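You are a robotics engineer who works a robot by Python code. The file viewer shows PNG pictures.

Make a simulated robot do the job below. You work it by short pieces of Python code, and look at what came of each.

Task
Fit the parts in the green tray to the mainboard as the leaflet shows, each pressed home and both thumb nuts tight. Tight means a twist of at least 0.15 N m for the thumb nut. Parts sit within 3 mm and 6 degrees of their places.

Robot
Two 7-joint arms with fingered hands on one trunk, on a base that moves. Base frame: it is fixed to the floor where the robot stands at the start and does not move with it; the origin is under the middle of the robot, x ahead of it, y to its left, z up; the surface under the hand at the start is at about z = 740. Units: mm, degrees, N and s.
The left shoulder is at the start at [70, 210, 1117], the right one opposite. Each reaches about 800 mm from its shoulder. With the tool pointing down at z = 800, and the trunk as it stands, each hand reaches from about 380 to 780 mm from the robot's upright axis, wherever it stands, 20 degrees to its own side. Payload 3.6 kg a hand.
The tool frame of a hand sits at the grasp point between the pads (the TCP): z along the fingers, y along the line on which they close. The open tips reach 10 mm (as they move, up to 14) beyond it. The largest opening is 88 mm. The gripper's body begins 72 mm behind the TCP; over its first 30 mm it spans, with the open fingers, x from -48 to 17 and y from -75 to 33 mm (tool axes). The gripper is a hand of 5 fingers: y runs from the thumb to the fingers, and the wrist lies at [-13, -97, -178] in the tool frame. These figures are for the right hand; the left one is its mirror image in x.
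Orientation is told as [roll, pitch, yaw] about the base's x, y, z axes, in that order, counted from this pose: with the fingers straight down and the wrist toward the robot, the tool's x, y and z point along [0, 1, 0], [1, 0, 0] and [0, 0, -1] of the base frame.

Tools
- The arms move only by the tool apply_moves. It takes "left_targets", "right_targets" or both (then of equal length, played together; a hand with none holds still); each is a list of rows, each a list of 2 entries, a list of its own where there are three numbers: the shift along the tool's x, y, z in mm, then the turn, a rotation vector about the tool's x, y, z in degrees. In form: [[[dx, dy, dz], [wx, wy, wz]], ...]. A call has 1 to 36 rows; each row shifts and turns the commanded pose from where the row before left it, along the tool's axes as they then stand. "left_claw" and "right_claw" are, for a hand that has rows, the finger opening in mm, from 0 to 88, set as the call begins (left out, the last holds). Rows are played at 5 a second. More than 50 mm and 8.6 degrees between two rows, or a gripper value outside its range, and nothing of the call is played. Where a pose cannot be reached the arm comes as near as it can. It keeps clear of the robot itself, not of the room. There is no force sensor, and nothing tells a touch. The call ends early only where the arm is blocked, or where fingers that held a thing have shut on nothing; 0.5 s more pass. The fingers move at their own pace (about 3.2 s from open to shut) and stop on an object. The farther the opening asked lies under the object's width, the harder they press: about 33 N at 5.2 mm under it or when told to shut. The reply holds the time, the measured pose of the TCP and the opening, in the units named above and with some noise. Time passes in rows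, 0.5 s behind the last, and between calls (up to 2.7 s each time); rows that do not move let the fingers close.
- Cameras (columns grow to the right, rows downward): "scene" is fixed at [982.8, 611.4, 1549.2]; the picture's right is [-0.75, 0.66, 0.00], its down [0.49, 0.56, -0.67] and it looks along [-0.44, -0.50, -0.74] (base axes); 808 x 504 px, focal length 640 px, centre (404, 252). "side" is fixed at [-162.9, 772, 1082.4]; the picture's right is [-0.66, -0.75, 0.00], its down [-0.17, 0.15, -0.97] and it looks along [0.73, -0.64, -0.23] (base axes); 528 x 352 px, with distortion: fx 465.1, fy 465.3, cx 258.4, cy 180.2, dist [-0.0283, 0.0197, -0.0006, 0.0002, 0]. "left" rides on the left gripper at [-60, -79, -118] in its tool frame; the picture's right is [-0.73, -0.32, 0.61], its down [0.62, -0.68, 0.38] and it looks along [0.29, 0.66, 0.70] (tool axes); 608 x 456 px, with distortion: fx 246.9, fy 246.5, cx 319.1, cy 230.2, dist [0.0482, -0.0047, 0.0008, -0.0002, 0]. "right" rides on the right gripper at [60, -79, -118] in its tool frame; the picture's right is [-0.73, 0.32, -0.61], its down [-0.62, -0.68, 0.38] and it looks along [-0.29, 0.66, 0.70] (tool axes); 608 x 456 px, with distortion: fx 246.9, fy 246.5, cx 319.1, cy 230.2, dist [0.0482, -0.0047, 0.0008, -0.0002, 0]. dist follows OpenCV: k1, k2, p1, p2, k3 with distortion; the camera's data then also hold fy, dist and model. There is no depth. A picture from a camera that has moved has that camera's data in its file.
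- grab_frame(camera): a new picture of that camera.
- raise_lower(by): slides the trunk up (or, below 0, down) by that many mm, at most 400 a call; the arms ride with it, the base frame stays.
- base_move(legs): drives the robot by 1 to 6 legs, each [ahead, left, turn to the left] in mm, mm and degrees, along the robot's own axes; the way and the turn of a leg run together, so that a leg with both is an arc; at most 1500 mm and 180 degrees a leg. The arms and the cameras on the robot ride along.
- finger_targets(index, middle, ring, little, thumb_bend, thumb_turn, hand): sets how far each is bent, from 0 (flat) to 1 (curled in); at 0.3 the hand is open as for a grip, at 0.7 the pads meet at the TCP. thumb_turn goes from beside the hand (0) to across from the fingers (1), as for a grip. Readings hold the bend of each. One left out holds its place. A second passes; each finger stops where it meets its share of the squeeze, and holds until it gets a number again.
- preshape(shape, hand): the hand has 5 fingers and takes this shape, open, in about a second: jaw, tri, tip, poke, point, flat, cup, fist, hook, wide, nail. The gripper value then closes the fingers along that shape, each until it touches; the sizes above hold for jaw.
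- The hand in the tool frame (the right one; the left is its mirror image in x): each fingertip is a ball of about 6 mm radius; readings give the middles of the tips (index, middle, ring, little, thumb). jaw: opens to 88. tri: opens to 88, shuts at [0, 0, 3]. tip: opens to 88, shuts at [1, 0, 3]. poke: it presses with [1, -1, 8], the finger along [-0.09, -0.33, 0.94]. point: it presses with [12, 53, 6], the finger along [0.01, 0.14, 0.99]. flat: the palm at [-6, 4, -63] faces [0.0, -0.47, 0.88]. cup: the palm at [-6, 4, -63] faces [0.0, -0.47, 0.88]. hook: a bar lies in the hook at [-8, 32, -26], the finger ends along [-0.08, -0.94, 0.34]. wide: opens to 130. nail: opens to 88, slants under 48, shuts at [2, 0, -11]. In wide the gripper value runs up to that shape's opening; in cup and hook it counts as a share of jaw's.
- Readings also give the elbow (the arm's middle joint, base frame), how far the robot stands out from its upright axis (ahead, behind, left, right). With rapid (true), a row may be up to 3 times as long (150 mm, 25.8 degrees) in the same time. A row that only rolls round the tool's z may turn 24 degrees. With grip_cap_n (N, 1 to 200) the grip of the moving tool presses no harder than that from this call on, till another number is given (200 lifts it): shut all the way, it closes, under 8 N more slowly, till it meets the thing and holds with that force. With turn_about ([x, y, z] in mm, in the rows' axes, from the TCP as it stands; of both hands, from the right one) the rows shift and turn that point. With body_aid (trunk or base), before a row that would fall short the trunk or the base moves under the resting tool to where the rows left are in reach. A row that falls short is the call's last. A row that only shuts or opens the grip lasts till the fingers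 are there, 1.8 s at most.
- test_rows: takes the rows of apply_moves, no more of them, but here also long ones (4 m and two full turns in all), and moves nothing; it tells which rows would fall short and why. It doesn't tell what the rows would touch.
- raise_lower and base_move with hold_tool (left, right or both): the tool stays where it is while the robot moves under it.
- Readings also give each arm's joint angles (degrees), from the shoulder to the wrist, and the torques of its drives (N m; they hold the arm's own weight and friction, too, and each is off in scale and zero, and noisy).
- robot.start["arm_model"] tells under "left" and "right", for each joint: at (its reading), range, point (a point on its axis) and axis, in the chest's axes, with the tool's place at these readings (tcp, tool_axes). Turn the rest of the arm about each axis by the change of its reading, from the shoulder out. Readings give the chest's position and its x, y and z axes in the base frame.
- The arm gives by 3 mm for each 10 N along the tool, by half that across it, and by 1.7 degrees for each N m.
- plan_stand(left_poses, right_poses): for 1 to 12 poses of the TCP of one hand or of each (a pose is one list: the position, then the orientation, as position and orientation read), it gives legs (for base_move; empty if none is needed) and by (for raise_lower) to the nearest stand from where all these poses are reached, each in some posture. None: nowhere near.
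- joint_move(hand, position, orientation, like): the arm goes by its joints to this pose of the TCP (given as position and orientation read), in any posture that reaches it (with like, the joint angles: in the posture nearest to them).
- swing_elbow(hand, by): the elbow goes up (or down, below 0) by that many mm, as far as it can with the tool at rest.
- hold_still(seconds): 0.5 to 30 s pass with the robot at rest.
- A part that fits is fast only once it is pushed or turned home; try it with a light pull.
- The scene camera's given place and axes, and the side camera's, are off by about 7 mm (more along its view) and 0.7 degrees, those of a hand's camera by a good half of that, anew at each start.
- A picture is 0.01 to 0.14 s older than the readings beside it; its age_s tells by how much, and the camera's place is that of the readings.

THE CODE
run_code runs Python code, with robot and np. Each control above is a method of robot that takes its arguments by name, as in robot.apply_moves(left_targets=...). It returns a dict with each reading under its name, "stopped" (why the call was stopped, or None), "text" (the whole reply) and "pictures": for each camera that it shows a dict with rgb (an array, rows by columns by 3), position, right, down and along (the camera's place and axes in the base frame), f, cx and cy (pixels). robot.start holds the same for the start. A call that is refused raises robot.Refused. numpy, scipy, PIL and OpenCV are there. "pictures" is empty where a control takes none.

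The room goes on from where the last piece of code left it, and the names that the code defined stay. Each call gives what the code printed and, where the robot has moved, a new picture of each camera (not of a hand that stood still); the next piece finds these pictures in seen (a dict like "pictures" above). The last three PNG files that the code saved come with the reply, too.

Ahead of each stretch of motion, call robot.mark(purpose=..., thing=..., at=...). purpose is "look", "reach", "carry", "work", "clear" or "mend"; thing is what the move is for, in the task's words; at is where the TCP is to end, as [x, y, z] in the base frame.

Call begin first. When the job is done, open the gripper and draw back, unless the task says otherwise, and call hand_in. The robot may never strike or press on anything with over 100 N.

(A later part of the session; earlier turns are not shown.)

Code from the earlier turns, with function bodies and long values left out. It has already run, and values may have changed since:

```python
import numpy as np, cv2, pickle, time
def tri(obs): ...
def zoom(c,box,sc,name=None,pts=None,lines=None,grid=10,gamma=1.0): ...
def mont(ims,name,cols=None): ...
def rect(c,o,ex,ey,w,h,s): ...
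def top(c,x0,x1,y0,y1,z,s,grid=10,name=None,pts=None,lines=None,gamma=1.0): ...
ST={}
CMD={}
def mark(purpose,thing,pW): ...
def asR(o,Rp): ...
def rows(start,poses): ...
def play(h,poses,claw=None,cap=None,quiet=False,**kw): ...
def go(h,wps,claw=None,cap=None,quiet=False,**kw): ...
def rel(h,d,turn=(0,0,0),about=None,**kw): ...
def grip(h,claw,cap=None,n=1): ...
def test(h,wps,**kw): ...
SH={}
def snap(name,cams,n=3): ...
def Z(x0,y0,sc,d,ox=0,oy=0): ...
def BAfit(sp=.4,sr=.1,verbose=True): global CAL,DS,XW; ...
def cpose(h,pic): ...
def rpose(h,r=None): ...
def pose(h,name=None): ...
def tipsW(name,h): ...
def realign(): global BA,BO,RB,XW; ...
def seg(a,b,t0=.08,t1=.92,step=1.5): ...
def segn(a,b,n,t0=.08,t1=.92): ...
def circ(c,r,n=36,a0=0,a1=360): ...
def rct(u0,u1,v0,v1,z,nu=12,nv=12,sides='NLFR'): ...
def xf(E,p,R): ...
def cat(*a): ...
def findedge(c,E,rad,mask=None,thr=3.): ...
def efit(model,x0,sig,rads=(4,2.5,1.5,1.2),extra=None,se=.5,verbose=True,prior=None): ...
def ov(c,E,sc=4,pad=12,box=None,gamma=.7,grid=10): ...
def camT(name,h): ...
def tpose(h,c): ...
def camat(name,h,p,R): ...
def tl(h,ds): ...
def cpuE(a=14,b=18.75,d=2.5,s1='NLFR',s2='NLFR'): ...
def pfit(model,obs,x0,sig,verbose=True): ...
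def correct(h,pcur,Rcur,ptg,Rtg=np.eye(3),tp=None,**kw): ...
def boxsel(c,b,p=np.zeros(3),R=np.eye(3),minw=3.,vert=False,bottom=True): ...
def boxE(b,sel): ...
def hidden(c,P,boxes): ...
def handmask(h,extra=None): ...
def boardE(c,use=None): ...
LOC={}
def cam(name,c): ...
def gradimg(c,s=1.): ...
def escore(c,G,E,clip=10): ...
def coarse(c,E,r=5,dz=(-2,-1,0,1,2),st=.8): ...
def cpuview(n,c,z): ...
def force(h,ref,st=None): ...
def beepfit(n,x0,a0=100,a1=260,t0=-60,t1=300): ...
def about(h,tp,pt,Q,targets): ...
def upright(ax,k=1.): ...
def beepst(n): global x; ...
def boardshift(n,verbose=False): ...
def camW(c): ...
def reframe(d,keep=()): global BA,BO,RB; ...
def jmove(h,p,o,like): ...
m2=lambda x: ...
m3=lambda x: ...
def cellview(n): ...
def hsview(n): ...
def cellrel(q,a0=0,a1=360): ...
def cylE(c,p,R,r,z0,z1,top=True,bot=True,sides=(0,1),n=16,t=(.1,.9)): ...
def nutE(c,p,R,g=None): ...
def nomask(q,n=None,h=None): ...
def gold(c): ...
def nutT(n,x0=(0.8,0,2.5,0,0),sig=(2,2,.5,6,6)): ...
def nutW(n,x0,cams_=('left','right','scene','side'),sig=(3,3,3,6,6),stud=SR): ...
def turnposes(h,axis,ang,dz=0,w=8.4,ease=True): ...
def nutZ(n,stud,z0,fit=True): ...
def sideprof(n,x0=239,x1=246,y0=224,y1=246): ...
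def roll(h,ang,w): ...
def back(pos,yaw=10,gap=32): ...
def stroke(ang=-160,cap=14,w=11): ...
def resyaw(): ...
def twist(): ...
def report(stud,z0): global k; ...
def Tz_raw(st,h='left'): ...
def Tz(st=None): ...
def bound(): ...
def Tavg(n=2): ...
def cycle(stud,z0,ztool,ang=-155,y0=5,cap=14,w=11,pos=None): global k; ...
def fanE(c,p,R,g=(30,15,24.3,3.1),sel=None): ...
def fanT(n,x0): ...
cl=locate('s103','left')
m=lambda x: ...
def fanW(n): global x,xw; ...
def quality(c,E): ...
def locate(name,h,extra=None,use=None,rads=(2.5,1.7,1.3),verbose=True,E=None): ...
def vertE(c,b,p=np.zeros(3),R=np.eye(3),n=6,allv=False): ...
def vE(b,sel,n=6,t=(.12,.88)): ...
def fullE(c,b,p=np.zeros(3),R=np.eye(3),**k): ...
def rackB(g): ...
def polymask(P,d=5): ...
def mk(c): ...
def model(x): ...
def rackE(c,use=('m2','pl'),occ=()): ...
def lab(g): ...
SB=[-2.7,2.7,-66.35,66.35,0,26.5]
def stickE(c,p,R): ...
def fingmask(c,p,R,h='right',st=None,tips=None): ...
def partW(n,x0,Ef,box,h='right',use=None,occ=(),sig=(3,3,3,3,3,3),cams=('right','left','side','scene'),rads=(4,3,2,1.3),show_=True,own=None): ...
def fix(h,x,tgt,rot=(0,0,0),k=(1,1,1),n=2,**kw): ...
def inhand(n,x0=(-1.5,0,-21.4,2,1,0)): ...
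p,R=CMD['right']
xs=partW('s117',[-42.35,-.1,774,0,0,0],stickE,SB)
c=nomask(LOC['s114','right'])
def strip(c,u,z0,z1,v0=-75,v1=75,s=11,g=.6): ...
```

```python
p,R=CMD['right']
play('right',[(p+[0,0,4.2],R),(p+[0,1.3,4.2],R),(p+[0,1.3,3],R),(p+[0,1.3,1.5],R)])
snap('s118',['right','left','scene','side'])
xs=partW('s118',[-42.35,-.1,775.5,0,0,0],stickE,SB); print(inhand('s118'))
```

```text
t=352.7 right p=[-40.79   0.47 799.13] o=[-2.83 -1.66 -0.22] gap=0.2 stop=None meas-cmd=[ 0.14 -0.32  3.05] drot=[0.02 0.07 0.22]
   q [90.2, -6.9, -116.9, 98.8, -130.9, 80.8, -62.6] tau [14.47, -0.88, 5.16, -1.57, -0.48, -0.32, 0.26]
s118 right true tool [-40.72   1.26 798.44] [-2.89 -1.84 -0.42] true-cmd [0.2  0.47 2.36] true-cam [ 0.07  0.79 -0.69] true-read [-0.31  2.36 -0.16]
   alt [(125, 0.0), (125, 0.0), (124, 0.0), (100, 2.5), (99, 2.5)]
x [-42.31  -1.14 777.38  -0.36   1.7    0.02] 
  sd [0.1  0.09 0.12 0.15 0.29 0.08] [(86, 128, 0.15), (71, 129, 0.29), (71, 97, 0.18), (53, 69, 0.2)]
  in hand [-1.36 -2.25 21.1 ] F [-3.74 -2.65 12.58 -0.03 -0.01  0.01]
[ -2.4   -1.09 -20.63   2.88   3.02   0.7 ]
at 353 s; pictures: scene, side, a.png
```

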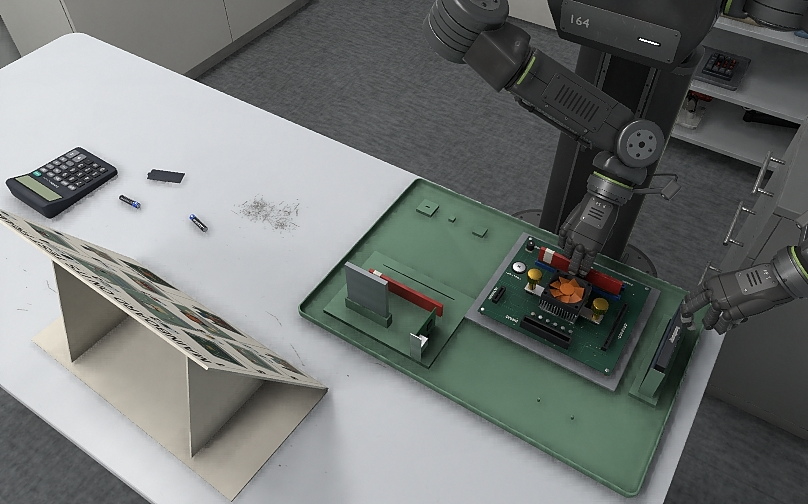

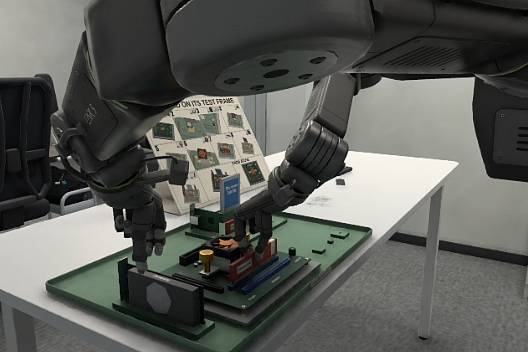

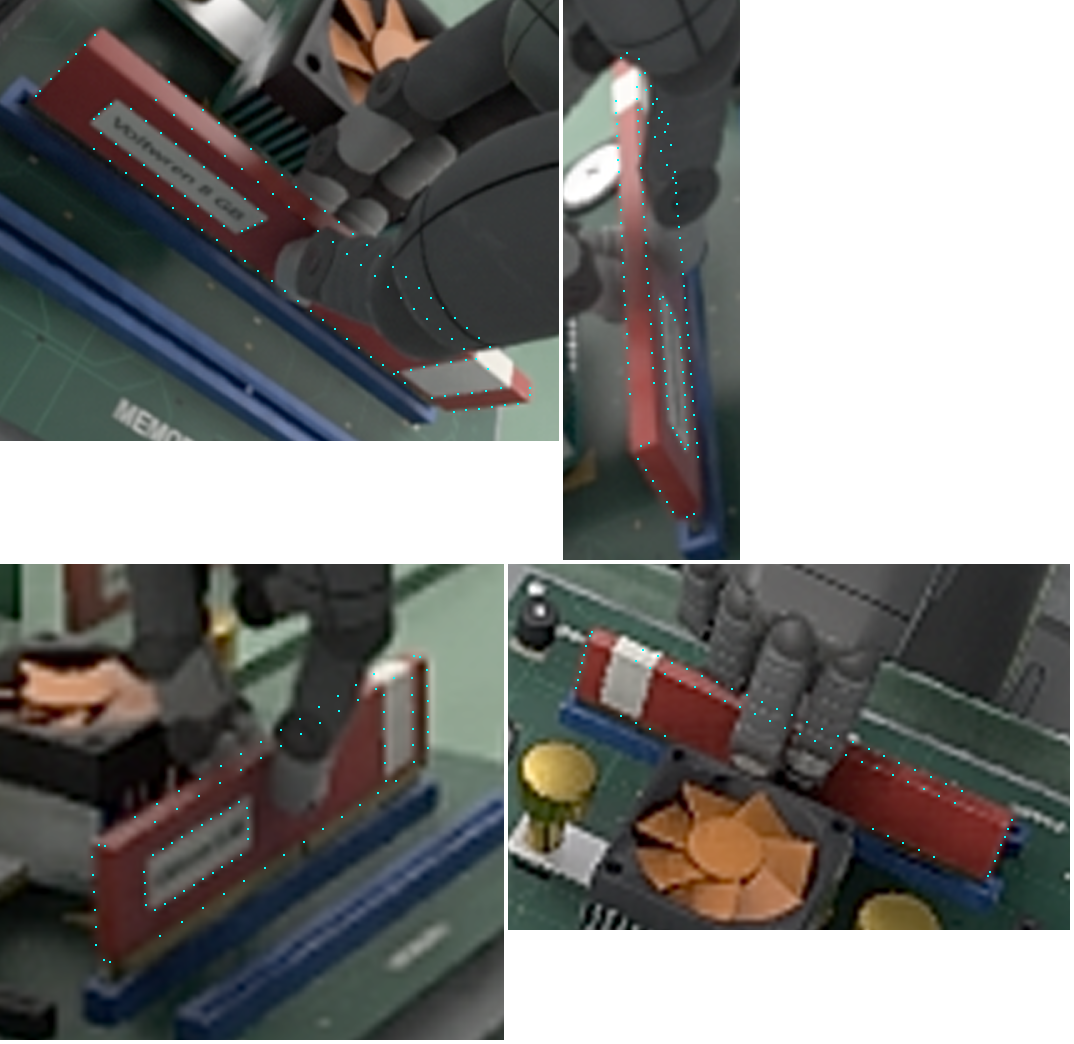

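```python
p,R=CMD['right']
play('right',[(p+[0,0,3],R),(p+[0,-.2,4.3],R)])
snap('s119',['right','left','scene','side'])
xs=partW('s119',[-42.35,-.1,777.8,0,1,0],stickE,SB); print(inhand('s119'))
```

```text
t=353.3 right p=[-41.81   0.74 800.78] o=[-2.75 -1.41 -0.14] gap=0.2 stop=None meas-cmd=[-0.89  0.15  0.4 ] drot=[0.11 0.32 0.31]
   q [90.3, -6.8, -116.8, 98.9, -130.6, 81.0, -62.6] tau [19.03, -1.2, 8.04, -1.0, -1.43, -0.03, 0.28]
s119 right true tool [-40.74   1.29 798.9 ] [-2.9  -1.65 -0.41] true-cmd [ 0.18  0.7  -1.48] true-cam [ 1.07  0.55 -1.88] true-read [-0.36  2.29 -0.1 ]
   alt [(131, 0.0), (131, 0.0), (130, 0.0), (130, 0.1), (105, 2.5)]
x [-42.45  -1.06 777.63  -0.17   1.63   0.18] 
  sd [0.11 0.09 0.14 0.17 0.31 0.08] [(87, 128, 0.17), (75, 129, 0.36), (72, 97, 0.16), (53, 69, 0.26)]
  in hand [-1.28 -2.31 21.3 ] F [-2.82 -3.01  1.64 -0.04  0.01 -0.07]
[ -2.38  -1.06 -20.8    2.91   2.68   0.74]
at 353 s; pictures: scene, side, a.png
```

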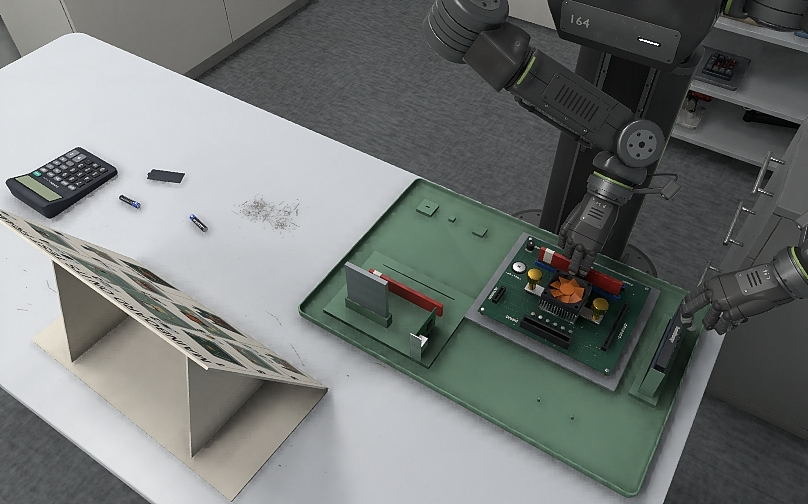

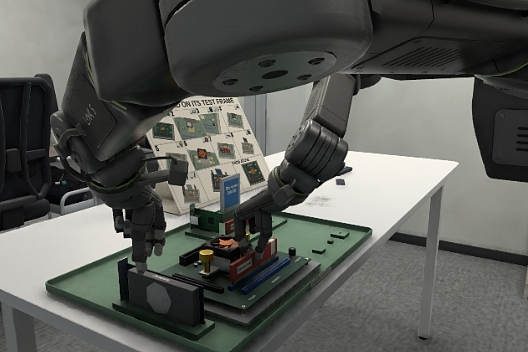

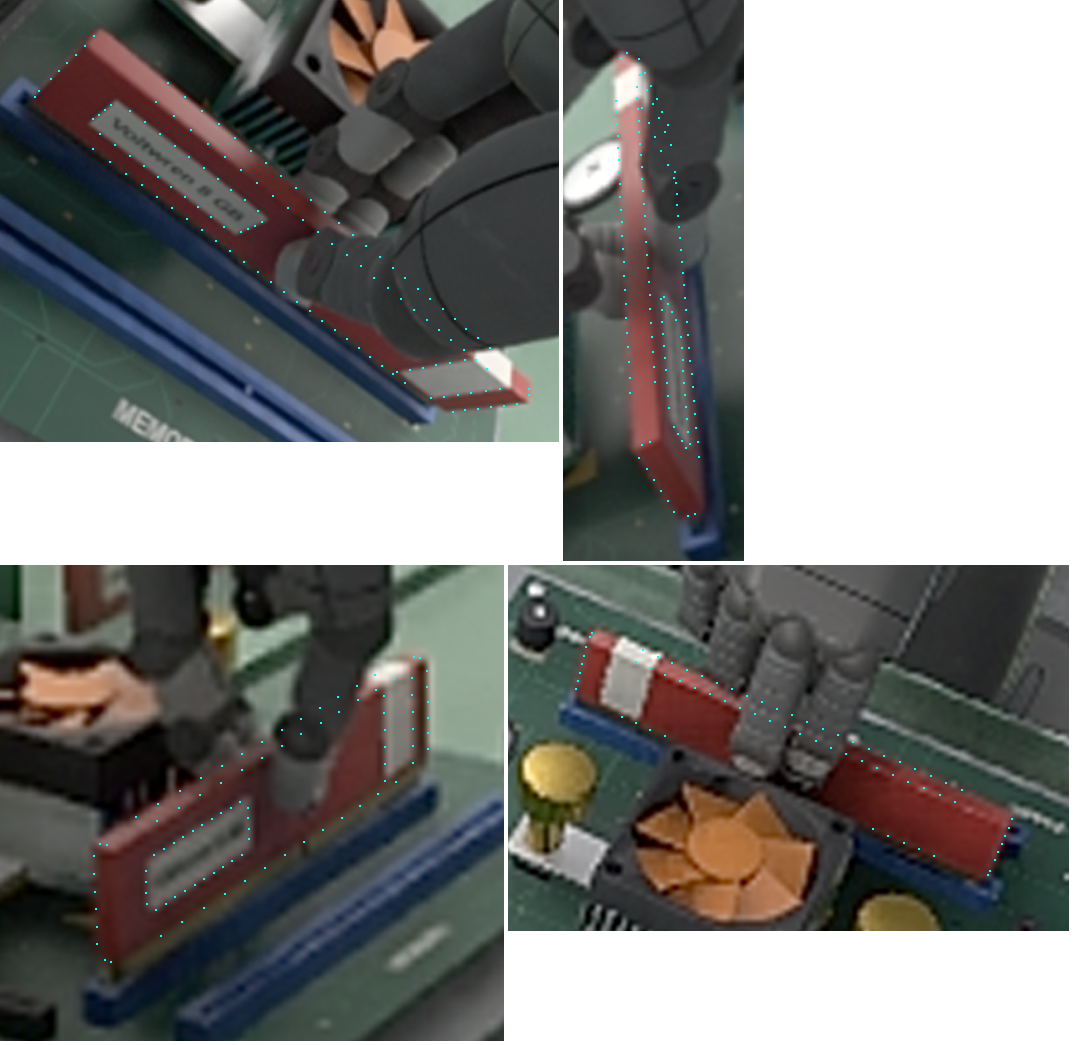

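```python
p,R=CMD['right']
play('right',[(p+[0,0,1.2],R)])
snap('s120',['right','left','scene','side'])
xs=partW('s120',[-42.35,-.1,778.5,0,1,0],stickE,SB); print(inhand('s120'))
```

```text
t=353.7 right p=[-41.68   1.83 800.07] o=[-2.87 -1.38 -0.11] gap=0.2 stop=None meas-cmd=[-0.76  1.23 -1.51] drot=[-0.02  0.36  0.33]
   q [90.4, -6.9, -116.7, 99.1, -130.5, 81.1, -62.6] tau [18.97, -1.28, 7.75, -0.86, -0.87, 0.17, 0.36]
s120 right true tool [-41.23   2.19 800.22] [-2.92 -1.68 -0.39] true-cmd [-0.31  1.6  -1.36] true-cam [0.45 0.36 0.15] true-read [-0.61  0.51  1.72]
   alt [(129, 0.0), (129, 0.0), (128, 0.0), (104, 2.4), (103, 2.5)]
x [-42.82  -0.56 778.89  -2.31   1.24  -0.05] 
  sd [0.11 0.1  0.15 0.19 0.29 0.08] [(85, 128, 0.19), (75, 129, 0.3), (71, 97, 0.17), (53, 69, 0.34)]
  in hand [-1.67 -2.2  21.4 ] F [-0.72 -1.12  1.08 -0.09 -0.02  0.07]
[ -2.21  -1.61 -20.85   0.48   2.3    0.48]
at 354 s; pictures: scene, side, a.png
```

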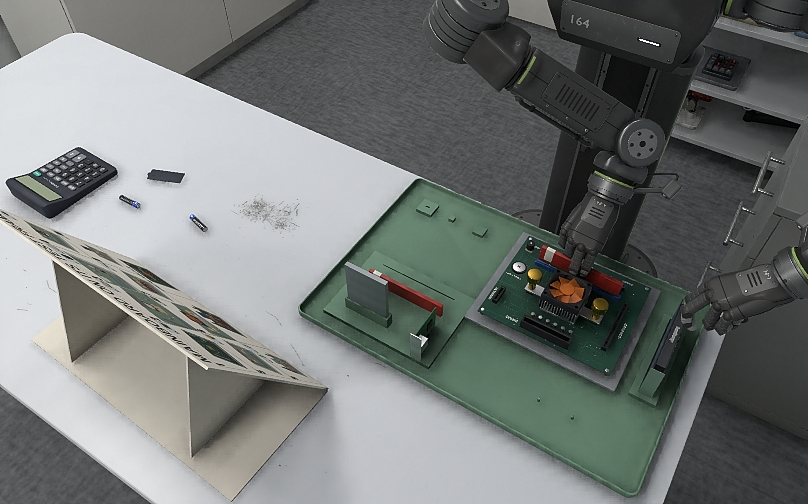

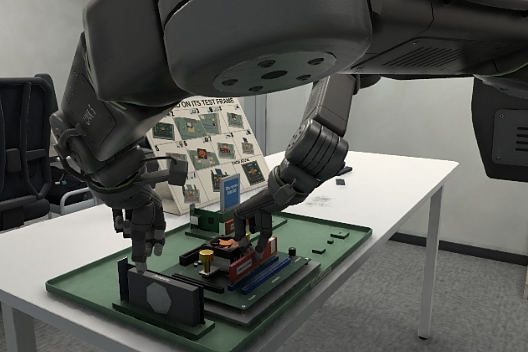

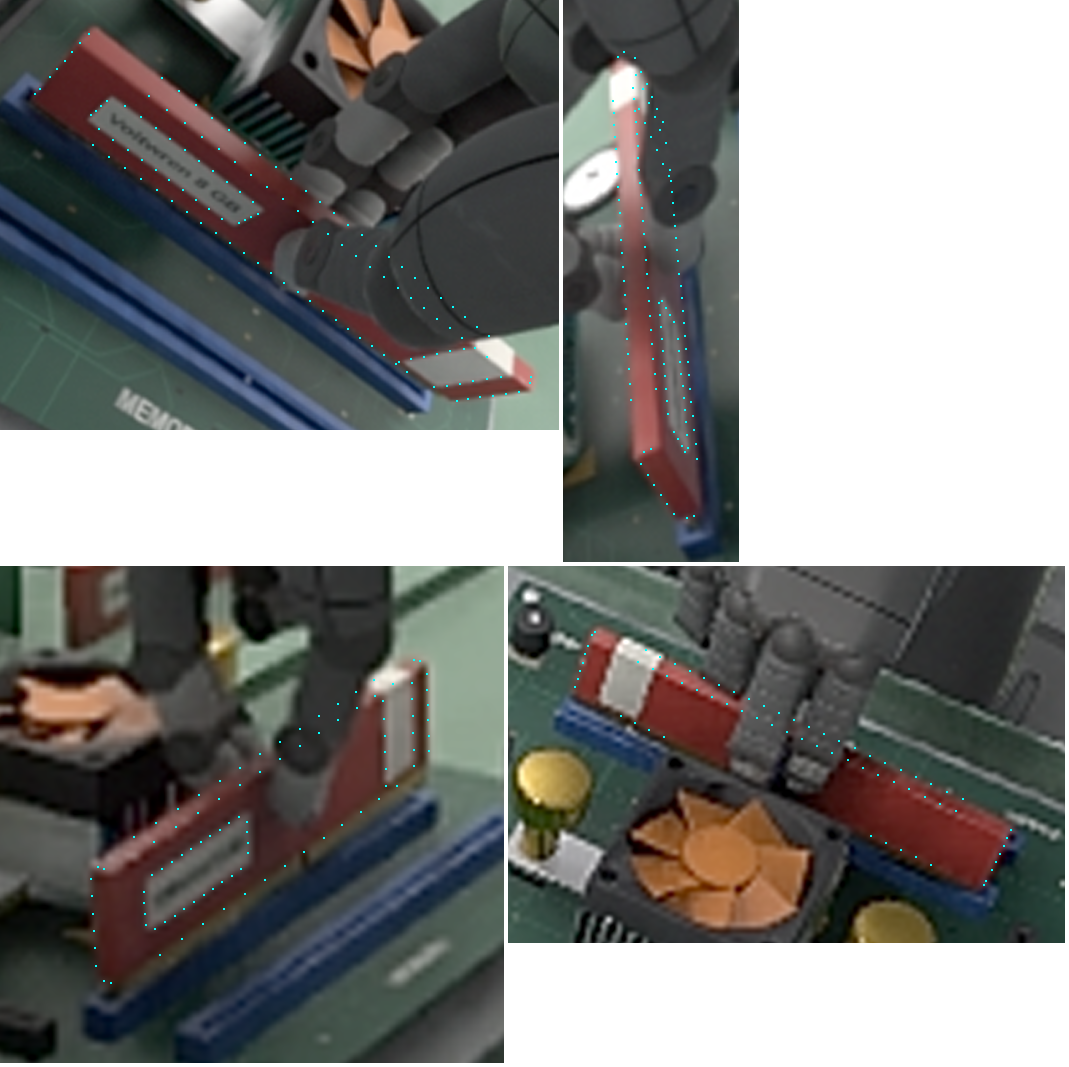

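```python
fix('right',xs,[-42.4,.0,778.3],n=1,k=(1,0,0),quiet=True)
snap('s121',['right','left','scene','side'])
xs=partW('s121',[-42.35,-.1,778.3,0,1,0],stickE,SB); print(inhand('s121'))
```

```text
s121 right true tool [-41.54   2.   800.45] [-0.87 -1.56 -0.2 ] true-cmd [-1.05  1.76 -0.57] true-cam [0.13 1.28 0.83] true-read [-0.65  0.55  1.65]
   alt [(135, 0.0), (134, 0.0), (102, 2.5), (100, 2.9), (74, 4.8)]
x [-42.93  -0.49 779.01  -2.6    0.62  -0.08] 
  sd [0.11 0.11 0.15 0.19 0.28 0.08] [(85, 128, 0.18), (75, 129, 0.29), (71, 97, 0.17), (53, 69, 0.29)]
  in hand [-2.18 -1.97 21.43] F [-0.6  -0.23  1.2  -0.04  0.   -0.03]
[ -1.99  -1.95 -21.8   -0.77   2.08   0.24]
at 355 s; pictures: scene, side, a.png
```

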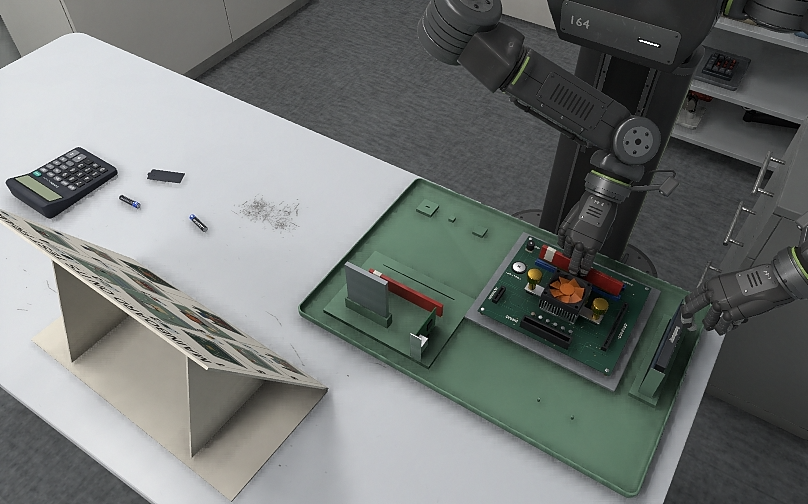

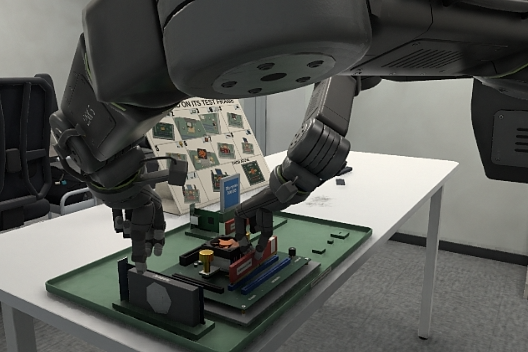

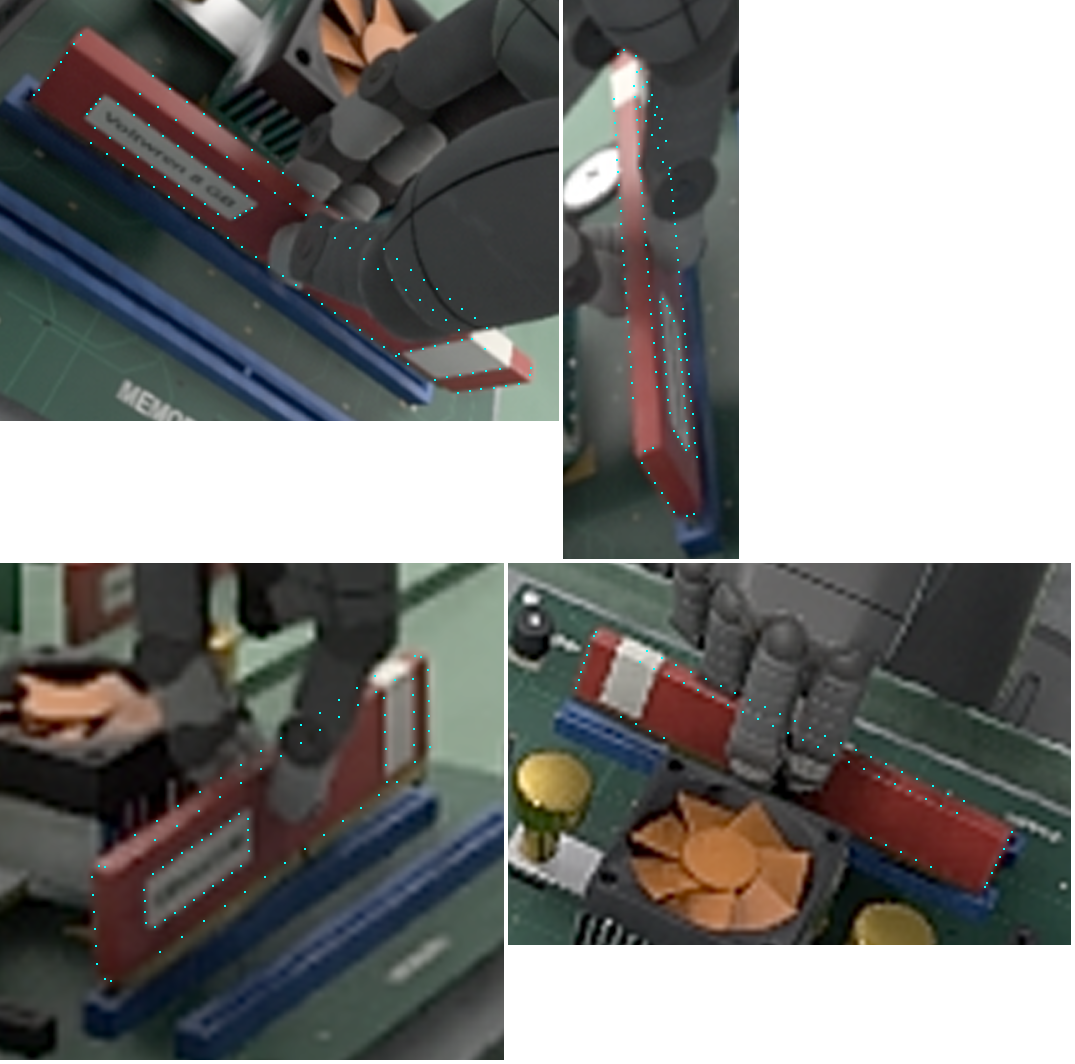

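```python
p,R=CMD['right']
play('right',[(p+[.5,1.0,0],R),(p+[.5,1.0,-1.5],R),(p+[.5,1.0,-3],R)]); print(ST['right_fingertips'])
snap('s122',['right','left','scene','side'])
xs=partW('s122',[-42.35,-.1,777,-1,1,0],stickE,SB); print(inhand('s122'))
```

```text
t=355.7 right p=[-39.87   1.16 799.46] o=[-0.94 -1.54 -0.17] gap=0.2 stop=None meas-cmd=[ 0.13 -0.07  1.44] drot=[-0.4   0.18  0.33]
   q [88.5, -4.9, -115.1, 99.8, -133.3, 81.2, -62.9] tau [16.86, -1.81, 7.43, -1.64, -1.24, -0.78, 0.3]
[[10.7, 4.0, 3.3], [-7.1, 5.1, 2.9], [-20.8, -4.2, -55.0], [-31.2, -4.5, -58.6], [-1.3, -8.0, 3.0]]
s122 right true tool [-39.96   1.76 799.29] [-0.97 -1.75 -0.37] true-cmd [0.04 0.53 1.27] true-cam [-0.09  0.6  -0.17] true-read [-1.48  1.66  1.09]
   alt [(134, 0.0), (133, 0.0), (109, 0.6), (104, 2.8), (102, 2.9)]
x [-42.07  -0.24 778.02  -2.     1.38   0.52] 
  sd [0.1  0.1  0.13 0.16 0.3  0.08] [(83, 128, 0.17), (74, 130, 0.32), (68, 97, 0.22), (53, 69, 0.25)]
  in hand [-1.66 -2.74 21.22] F [-4.25 -6.33  8.05 -0.01 -0.04 -0.08]
[ -0.8   -0.78 -22.1    3.36  -3.99   0.11]
at 356 s; pictures: scene, side, a.png
```

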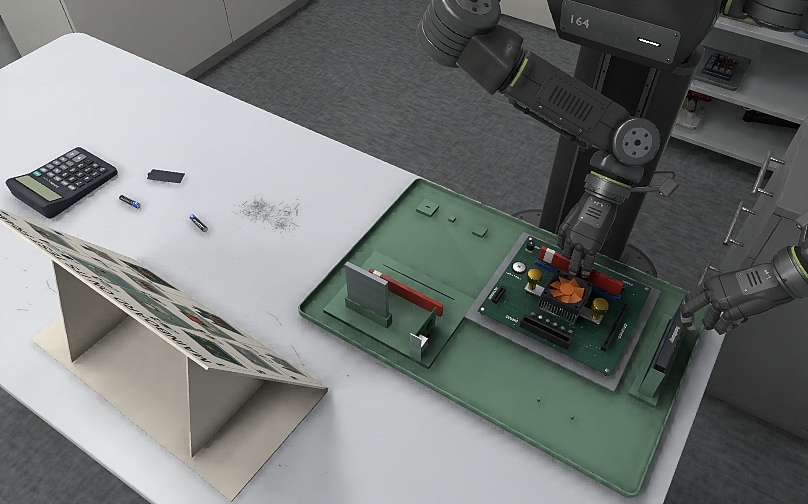

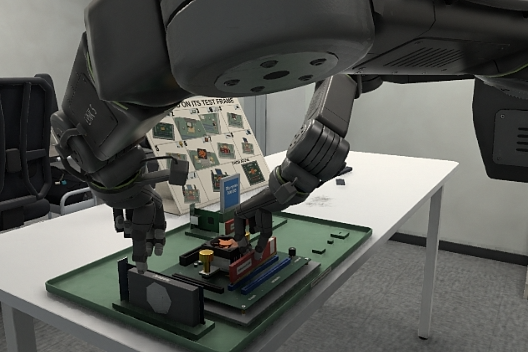

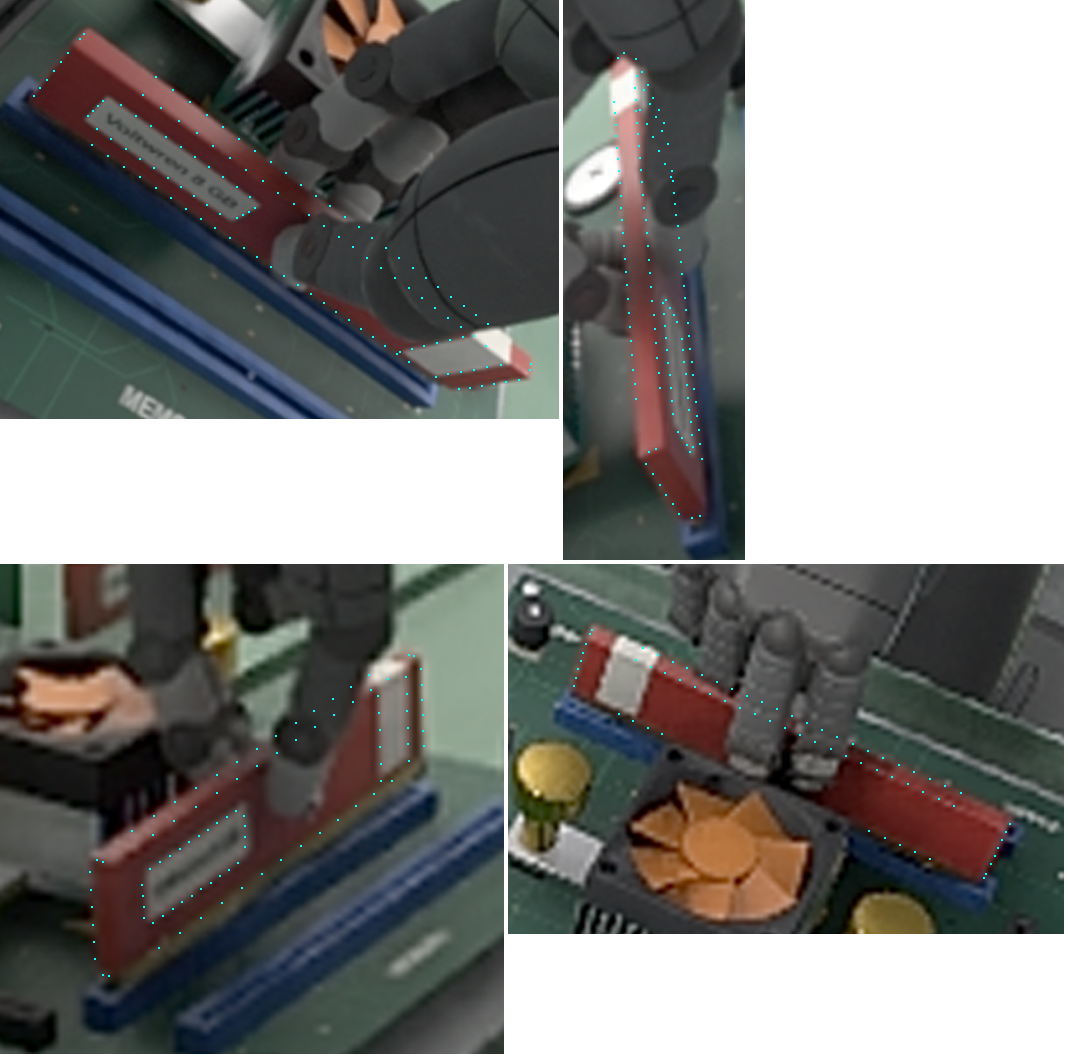

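```python
p,R=CMD['right']
play('right',[(p+[-.6,-.3,2.2],R),(p+[-1.3,-.6,2.2],R),(p+[-1.3,-.6,.8],R),(p+[-1.3,-.6,-.5],R)]); print(ST['right_fingertips'])
snap('s123',['right','left','scene','side'])
xs=partW('s123',[-42.9,-.1,776.5,-1,1,0],stickE,SB)
```

```text
t=356.8 right p=[-40.76   2.35 798.99] o=[-0.83 -1.43 -0.02] gap=0.2 stop=None meas-cmd=[0.54 1.71 1.47] drot=[-0.29  0.29  0.48]
   q [88.4, -4.9, -115.2, 100.2, -133.5, 81.3, -62.6] tau [15.38, -1.69, 5.91, -0.68, -0.15, 0.1, 0.25]
[[5.9, 5.4, 3.4], [-7.1, 5.1, 2.9], [-20.8, -4.2, -55.0], [-31.2, -4.5, -58.6], [-1.3, -8.0, 3.0]]
s123 right true tool [-41.2    2.66 798.56] [-0.87 -1.67 -0.3 ] true-cmd [0.1  2.03 1.04] true-cam [-0.45  0.32 -0.43] true-read [-0.85  1.48  1.66]
   alt [(130, 0.0), (130, 0.0), (130, 0.0), (96, 2.7), (66, 3.9)]
x [-42.79   0.21 777.77  -1.42  -0.94   0.21] 
  sd [0.11 0.1  0.15 0.18 0.29 0.07] [(84, 128, 0.17), (76, 130, 0.34), (70, 97, 0.17), (51, 69, 0.34)]
  in hand [-2.15 -2.18 20.77] F [ 0.28 -0.37  6.98 -0.04  0.02  0.08]
at 357 s; pictures: scene, side, a.png
```

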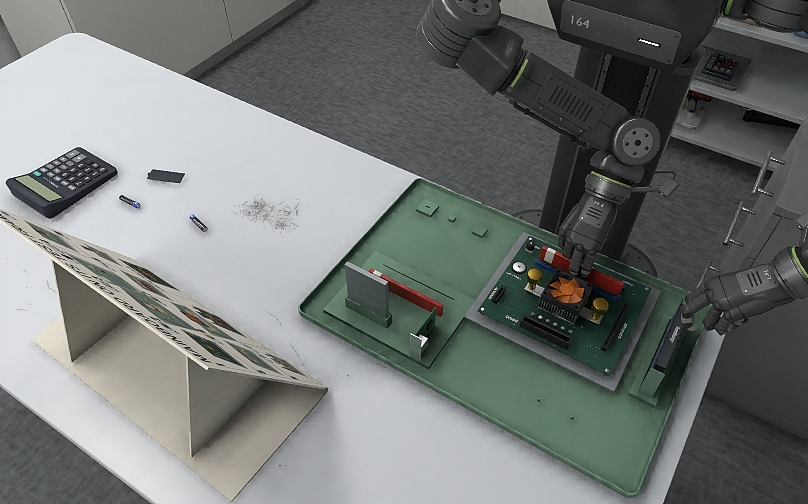

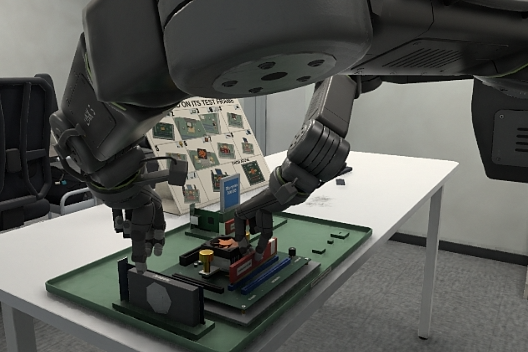

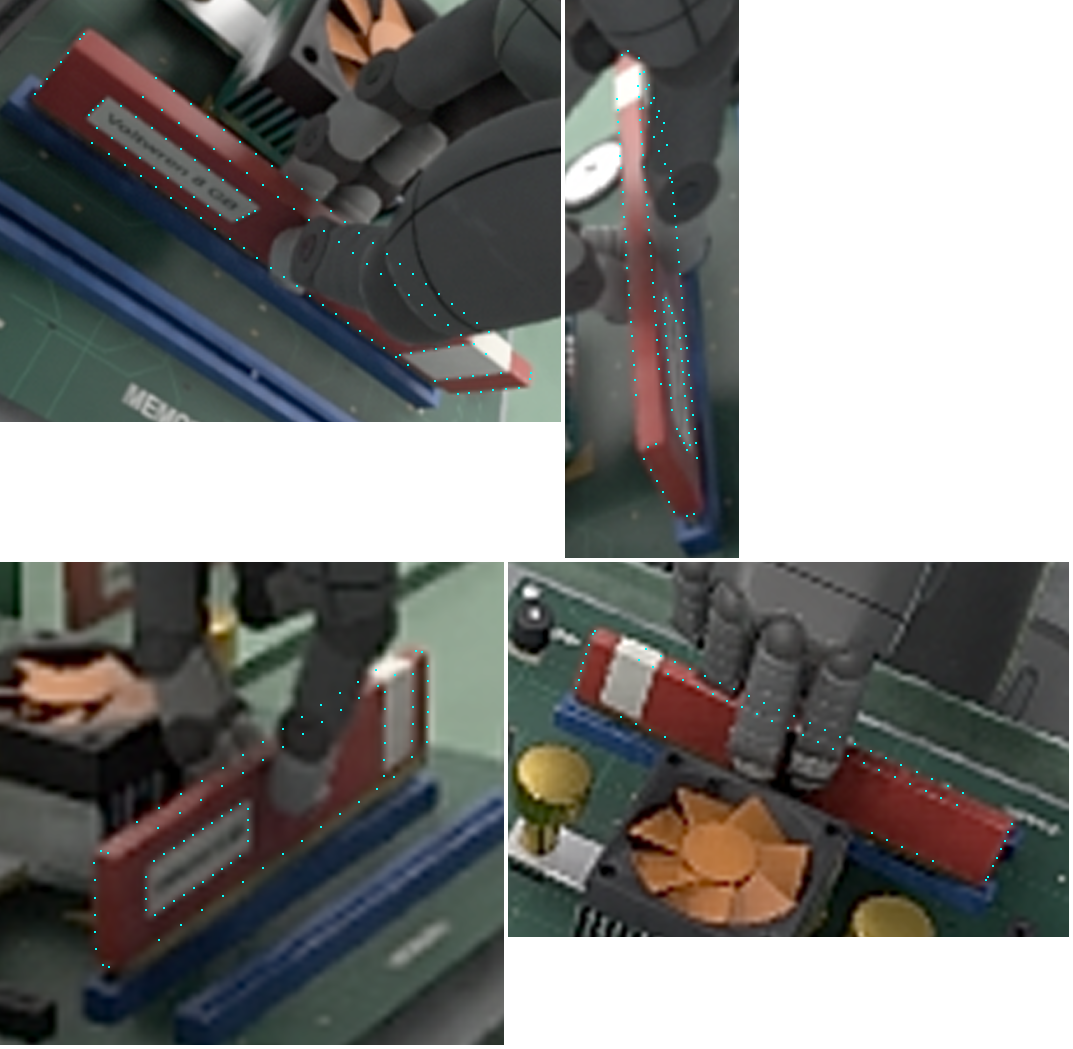

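```python
mont([zoom(SH[n]['left'],(345,45,465,180),5.2,grid=0,gamma=.6) for n in ('s116','s118','s123')]+[zoom(SH[n]['side'],(215,225,300,295),7.3,grid=0,gamma=.55) for n in ('s116','s118','s123')],'a.png',3)
mont([zoom(SH[n]['right'],(190,195,410,365),4.2,grid=0,gamma=.55) for n in ('s116','s118','s121','s123')],'b.png',2)
```

```text
at 357 s; pictures: a.png, b.png
```

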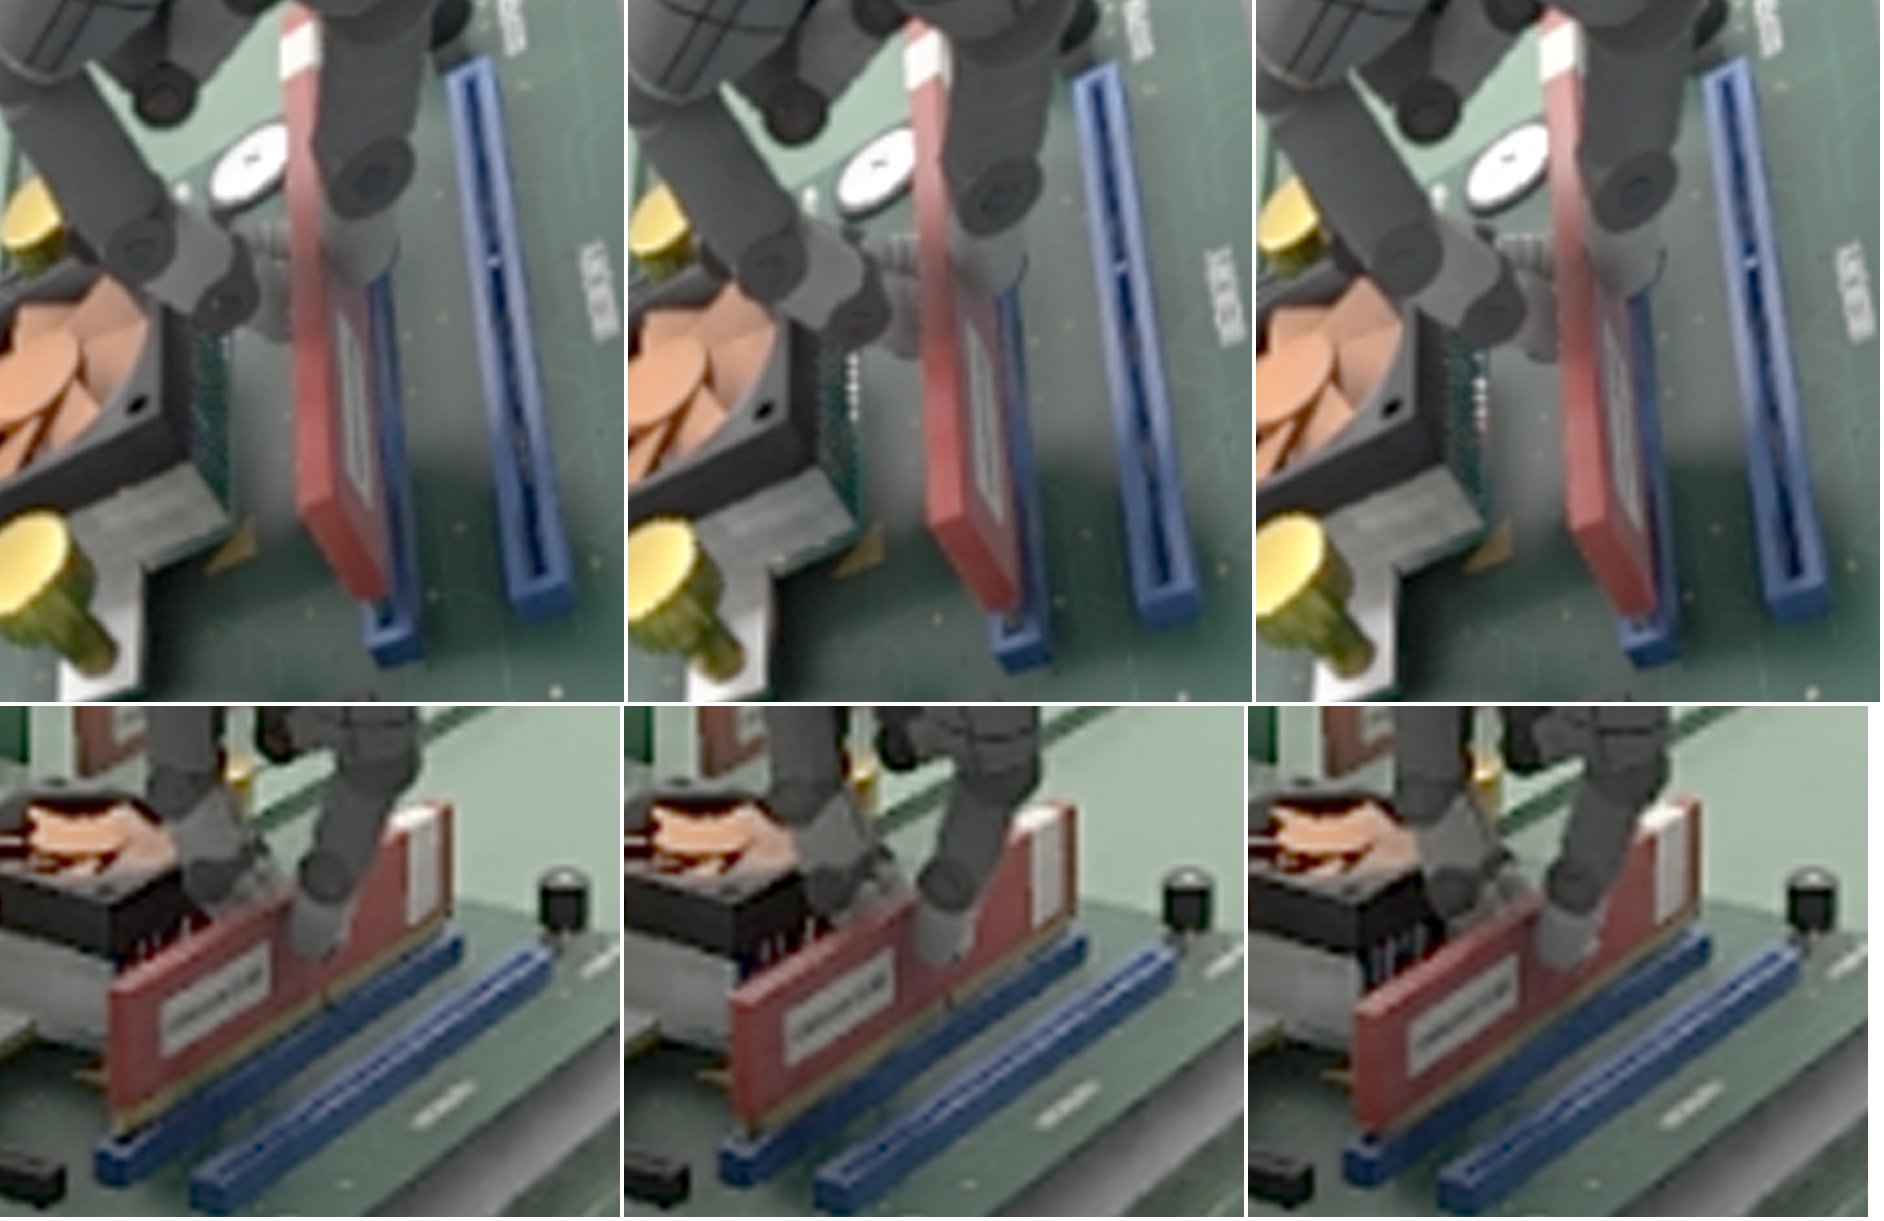

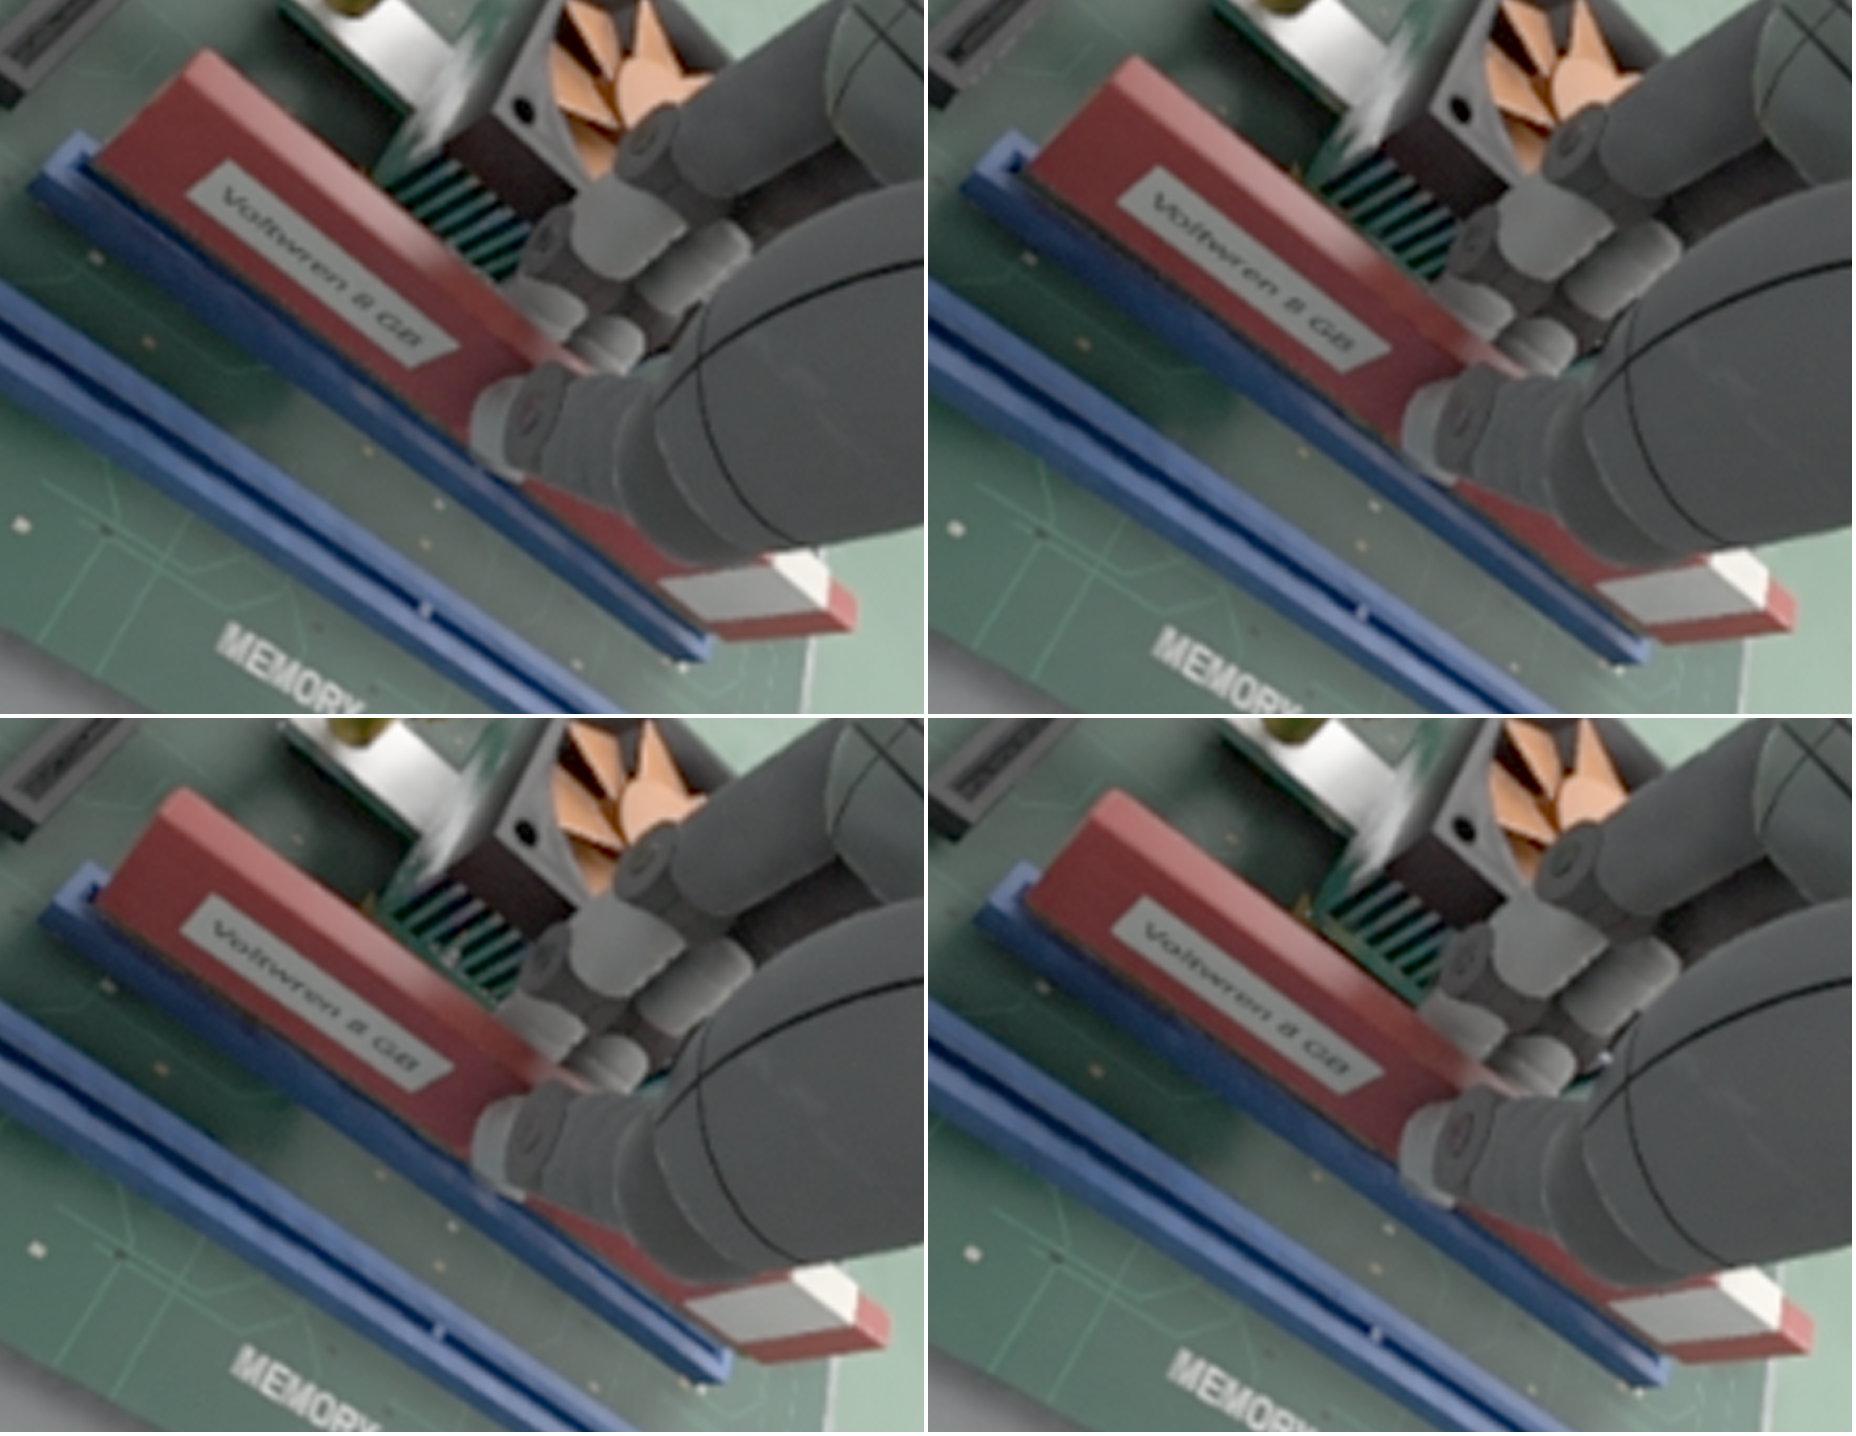

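```python
c=LOC['s123','right']; l=nomask(cl,'s123','left'); p,R=tpose('right',c)
for nm,a,b in [('DIP',(317.6,252.6),(390.5,104.5)),('PIP',(190+(1563-928)/4.2-.5,195+(858-718)/4.2-.5),(345+(1410-1256)/5.2-.5,45+252/5.2-.5))]:
    P,e=tri([(c,a),(l,b)]); print(nm,P,(P-p)@R,e)
c13=nomask(LOC['s113','right'])
c3=nomask(LOC['s103','right'])
mont([top(c13,75,95,-290,-140,752.1,11,grid=5,gamma=.6),top(nomask(cl,'s111','left'),-74,-34,-75,75,772.1,11,grid=5,gamma=.6),top(cam('s111','scene'),-74,-34,-75,75,772.1,11,grid=5,gamma=.6),top(c3,-74,-34,-75,75,772.1,11,grid=5,gamma=.6)],'a.png',1)
for n in ['s115','s116','s117','s118','s119','s120','s121','s122','s123']: print(n,SH[n]['st']['right_joint torques'],SH[n]['st']['right_fingertips'][0],SH[n]['st']['right_fingertips'][1],SH[n]['st']['right_fingertips'][4])
```

```text
DIP [-31.58  16.61 808.86] [ 13.84   9.85 -10.23] [ 0.29 -0.16  0.47  0.26]
PIP [-25.19  19.68 829.64] [ 16.64  16.83 -30.86] [ 0.41 -0.19  0.63  0.4 ]
s115 [19.29, -1.75, 7.53, -1.0, -0.78, 0.41, 0.2] [8.6, 5.2, 3.3] [-7.5, 4.9, 3.3] [-0.3, -7.5, 3.1]
s116 [19.72, 0.55, 6.71, -1.5, -0.72, 0.86, 0.21] [5.1, 6.0, 2.7] [-7.5, 4.9, 3.3] [0.1, -7.6, 2.7]
s117 [13.84, -0.94, 3.43, -1.68, -0.08, 0.01, 0.2] [5.1, 6.0, 2.7] [-7.5, 4.9, 3.3] [-1.4, -7.2, 2.0]
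s118 [14.47, -0.88, 5.16, -1.57, -0.48, -0.32, 0.26] [5.1, 4.9, 3.5] [-7.9, 5.2, 3.0] [-1.4, -7.2, 2.0]
s119 [19.03, -1.2, 8.04, -1.0, -1.43, -0.03, 0.28] [5.4, 5.8, 2.7] [-7.9, 5.2, 3.0] [-1.4, -7.2, 2.0]
s120 [18.97, -1.28, 7.75, -0.86, -0.87, 0.17, 0.36] [5.4, 5.8, 2.7] [-7.9, 5.2, 3.0] [-1.4, -7.2, 2.0]
s121 [18.68, -1.07, 7.33, -0.57, -0.84, 0.31, 0.21] [5.4, 5.8, 2.7] [-7.1, 5.1, 2.9] [-1.4, -7.2, 2.0]
s122 [16.86, -1.81, 7.43, -1.64, -1.24, -0.78, 0.3] [10.7, 4.0, 3.3] [-7.1, 5.1, 2.9] [-1.3, -8.0, 3.0]
s123 [15.38, -1.69, 5.91, -0.68, -0.15, 0.1, 0.25] [5.9, 5.4, 3.4] [-7.1, 5.1, 2.9] [-1.3, -8.0, 3.0]
at 357 s; pictures: a.png
```

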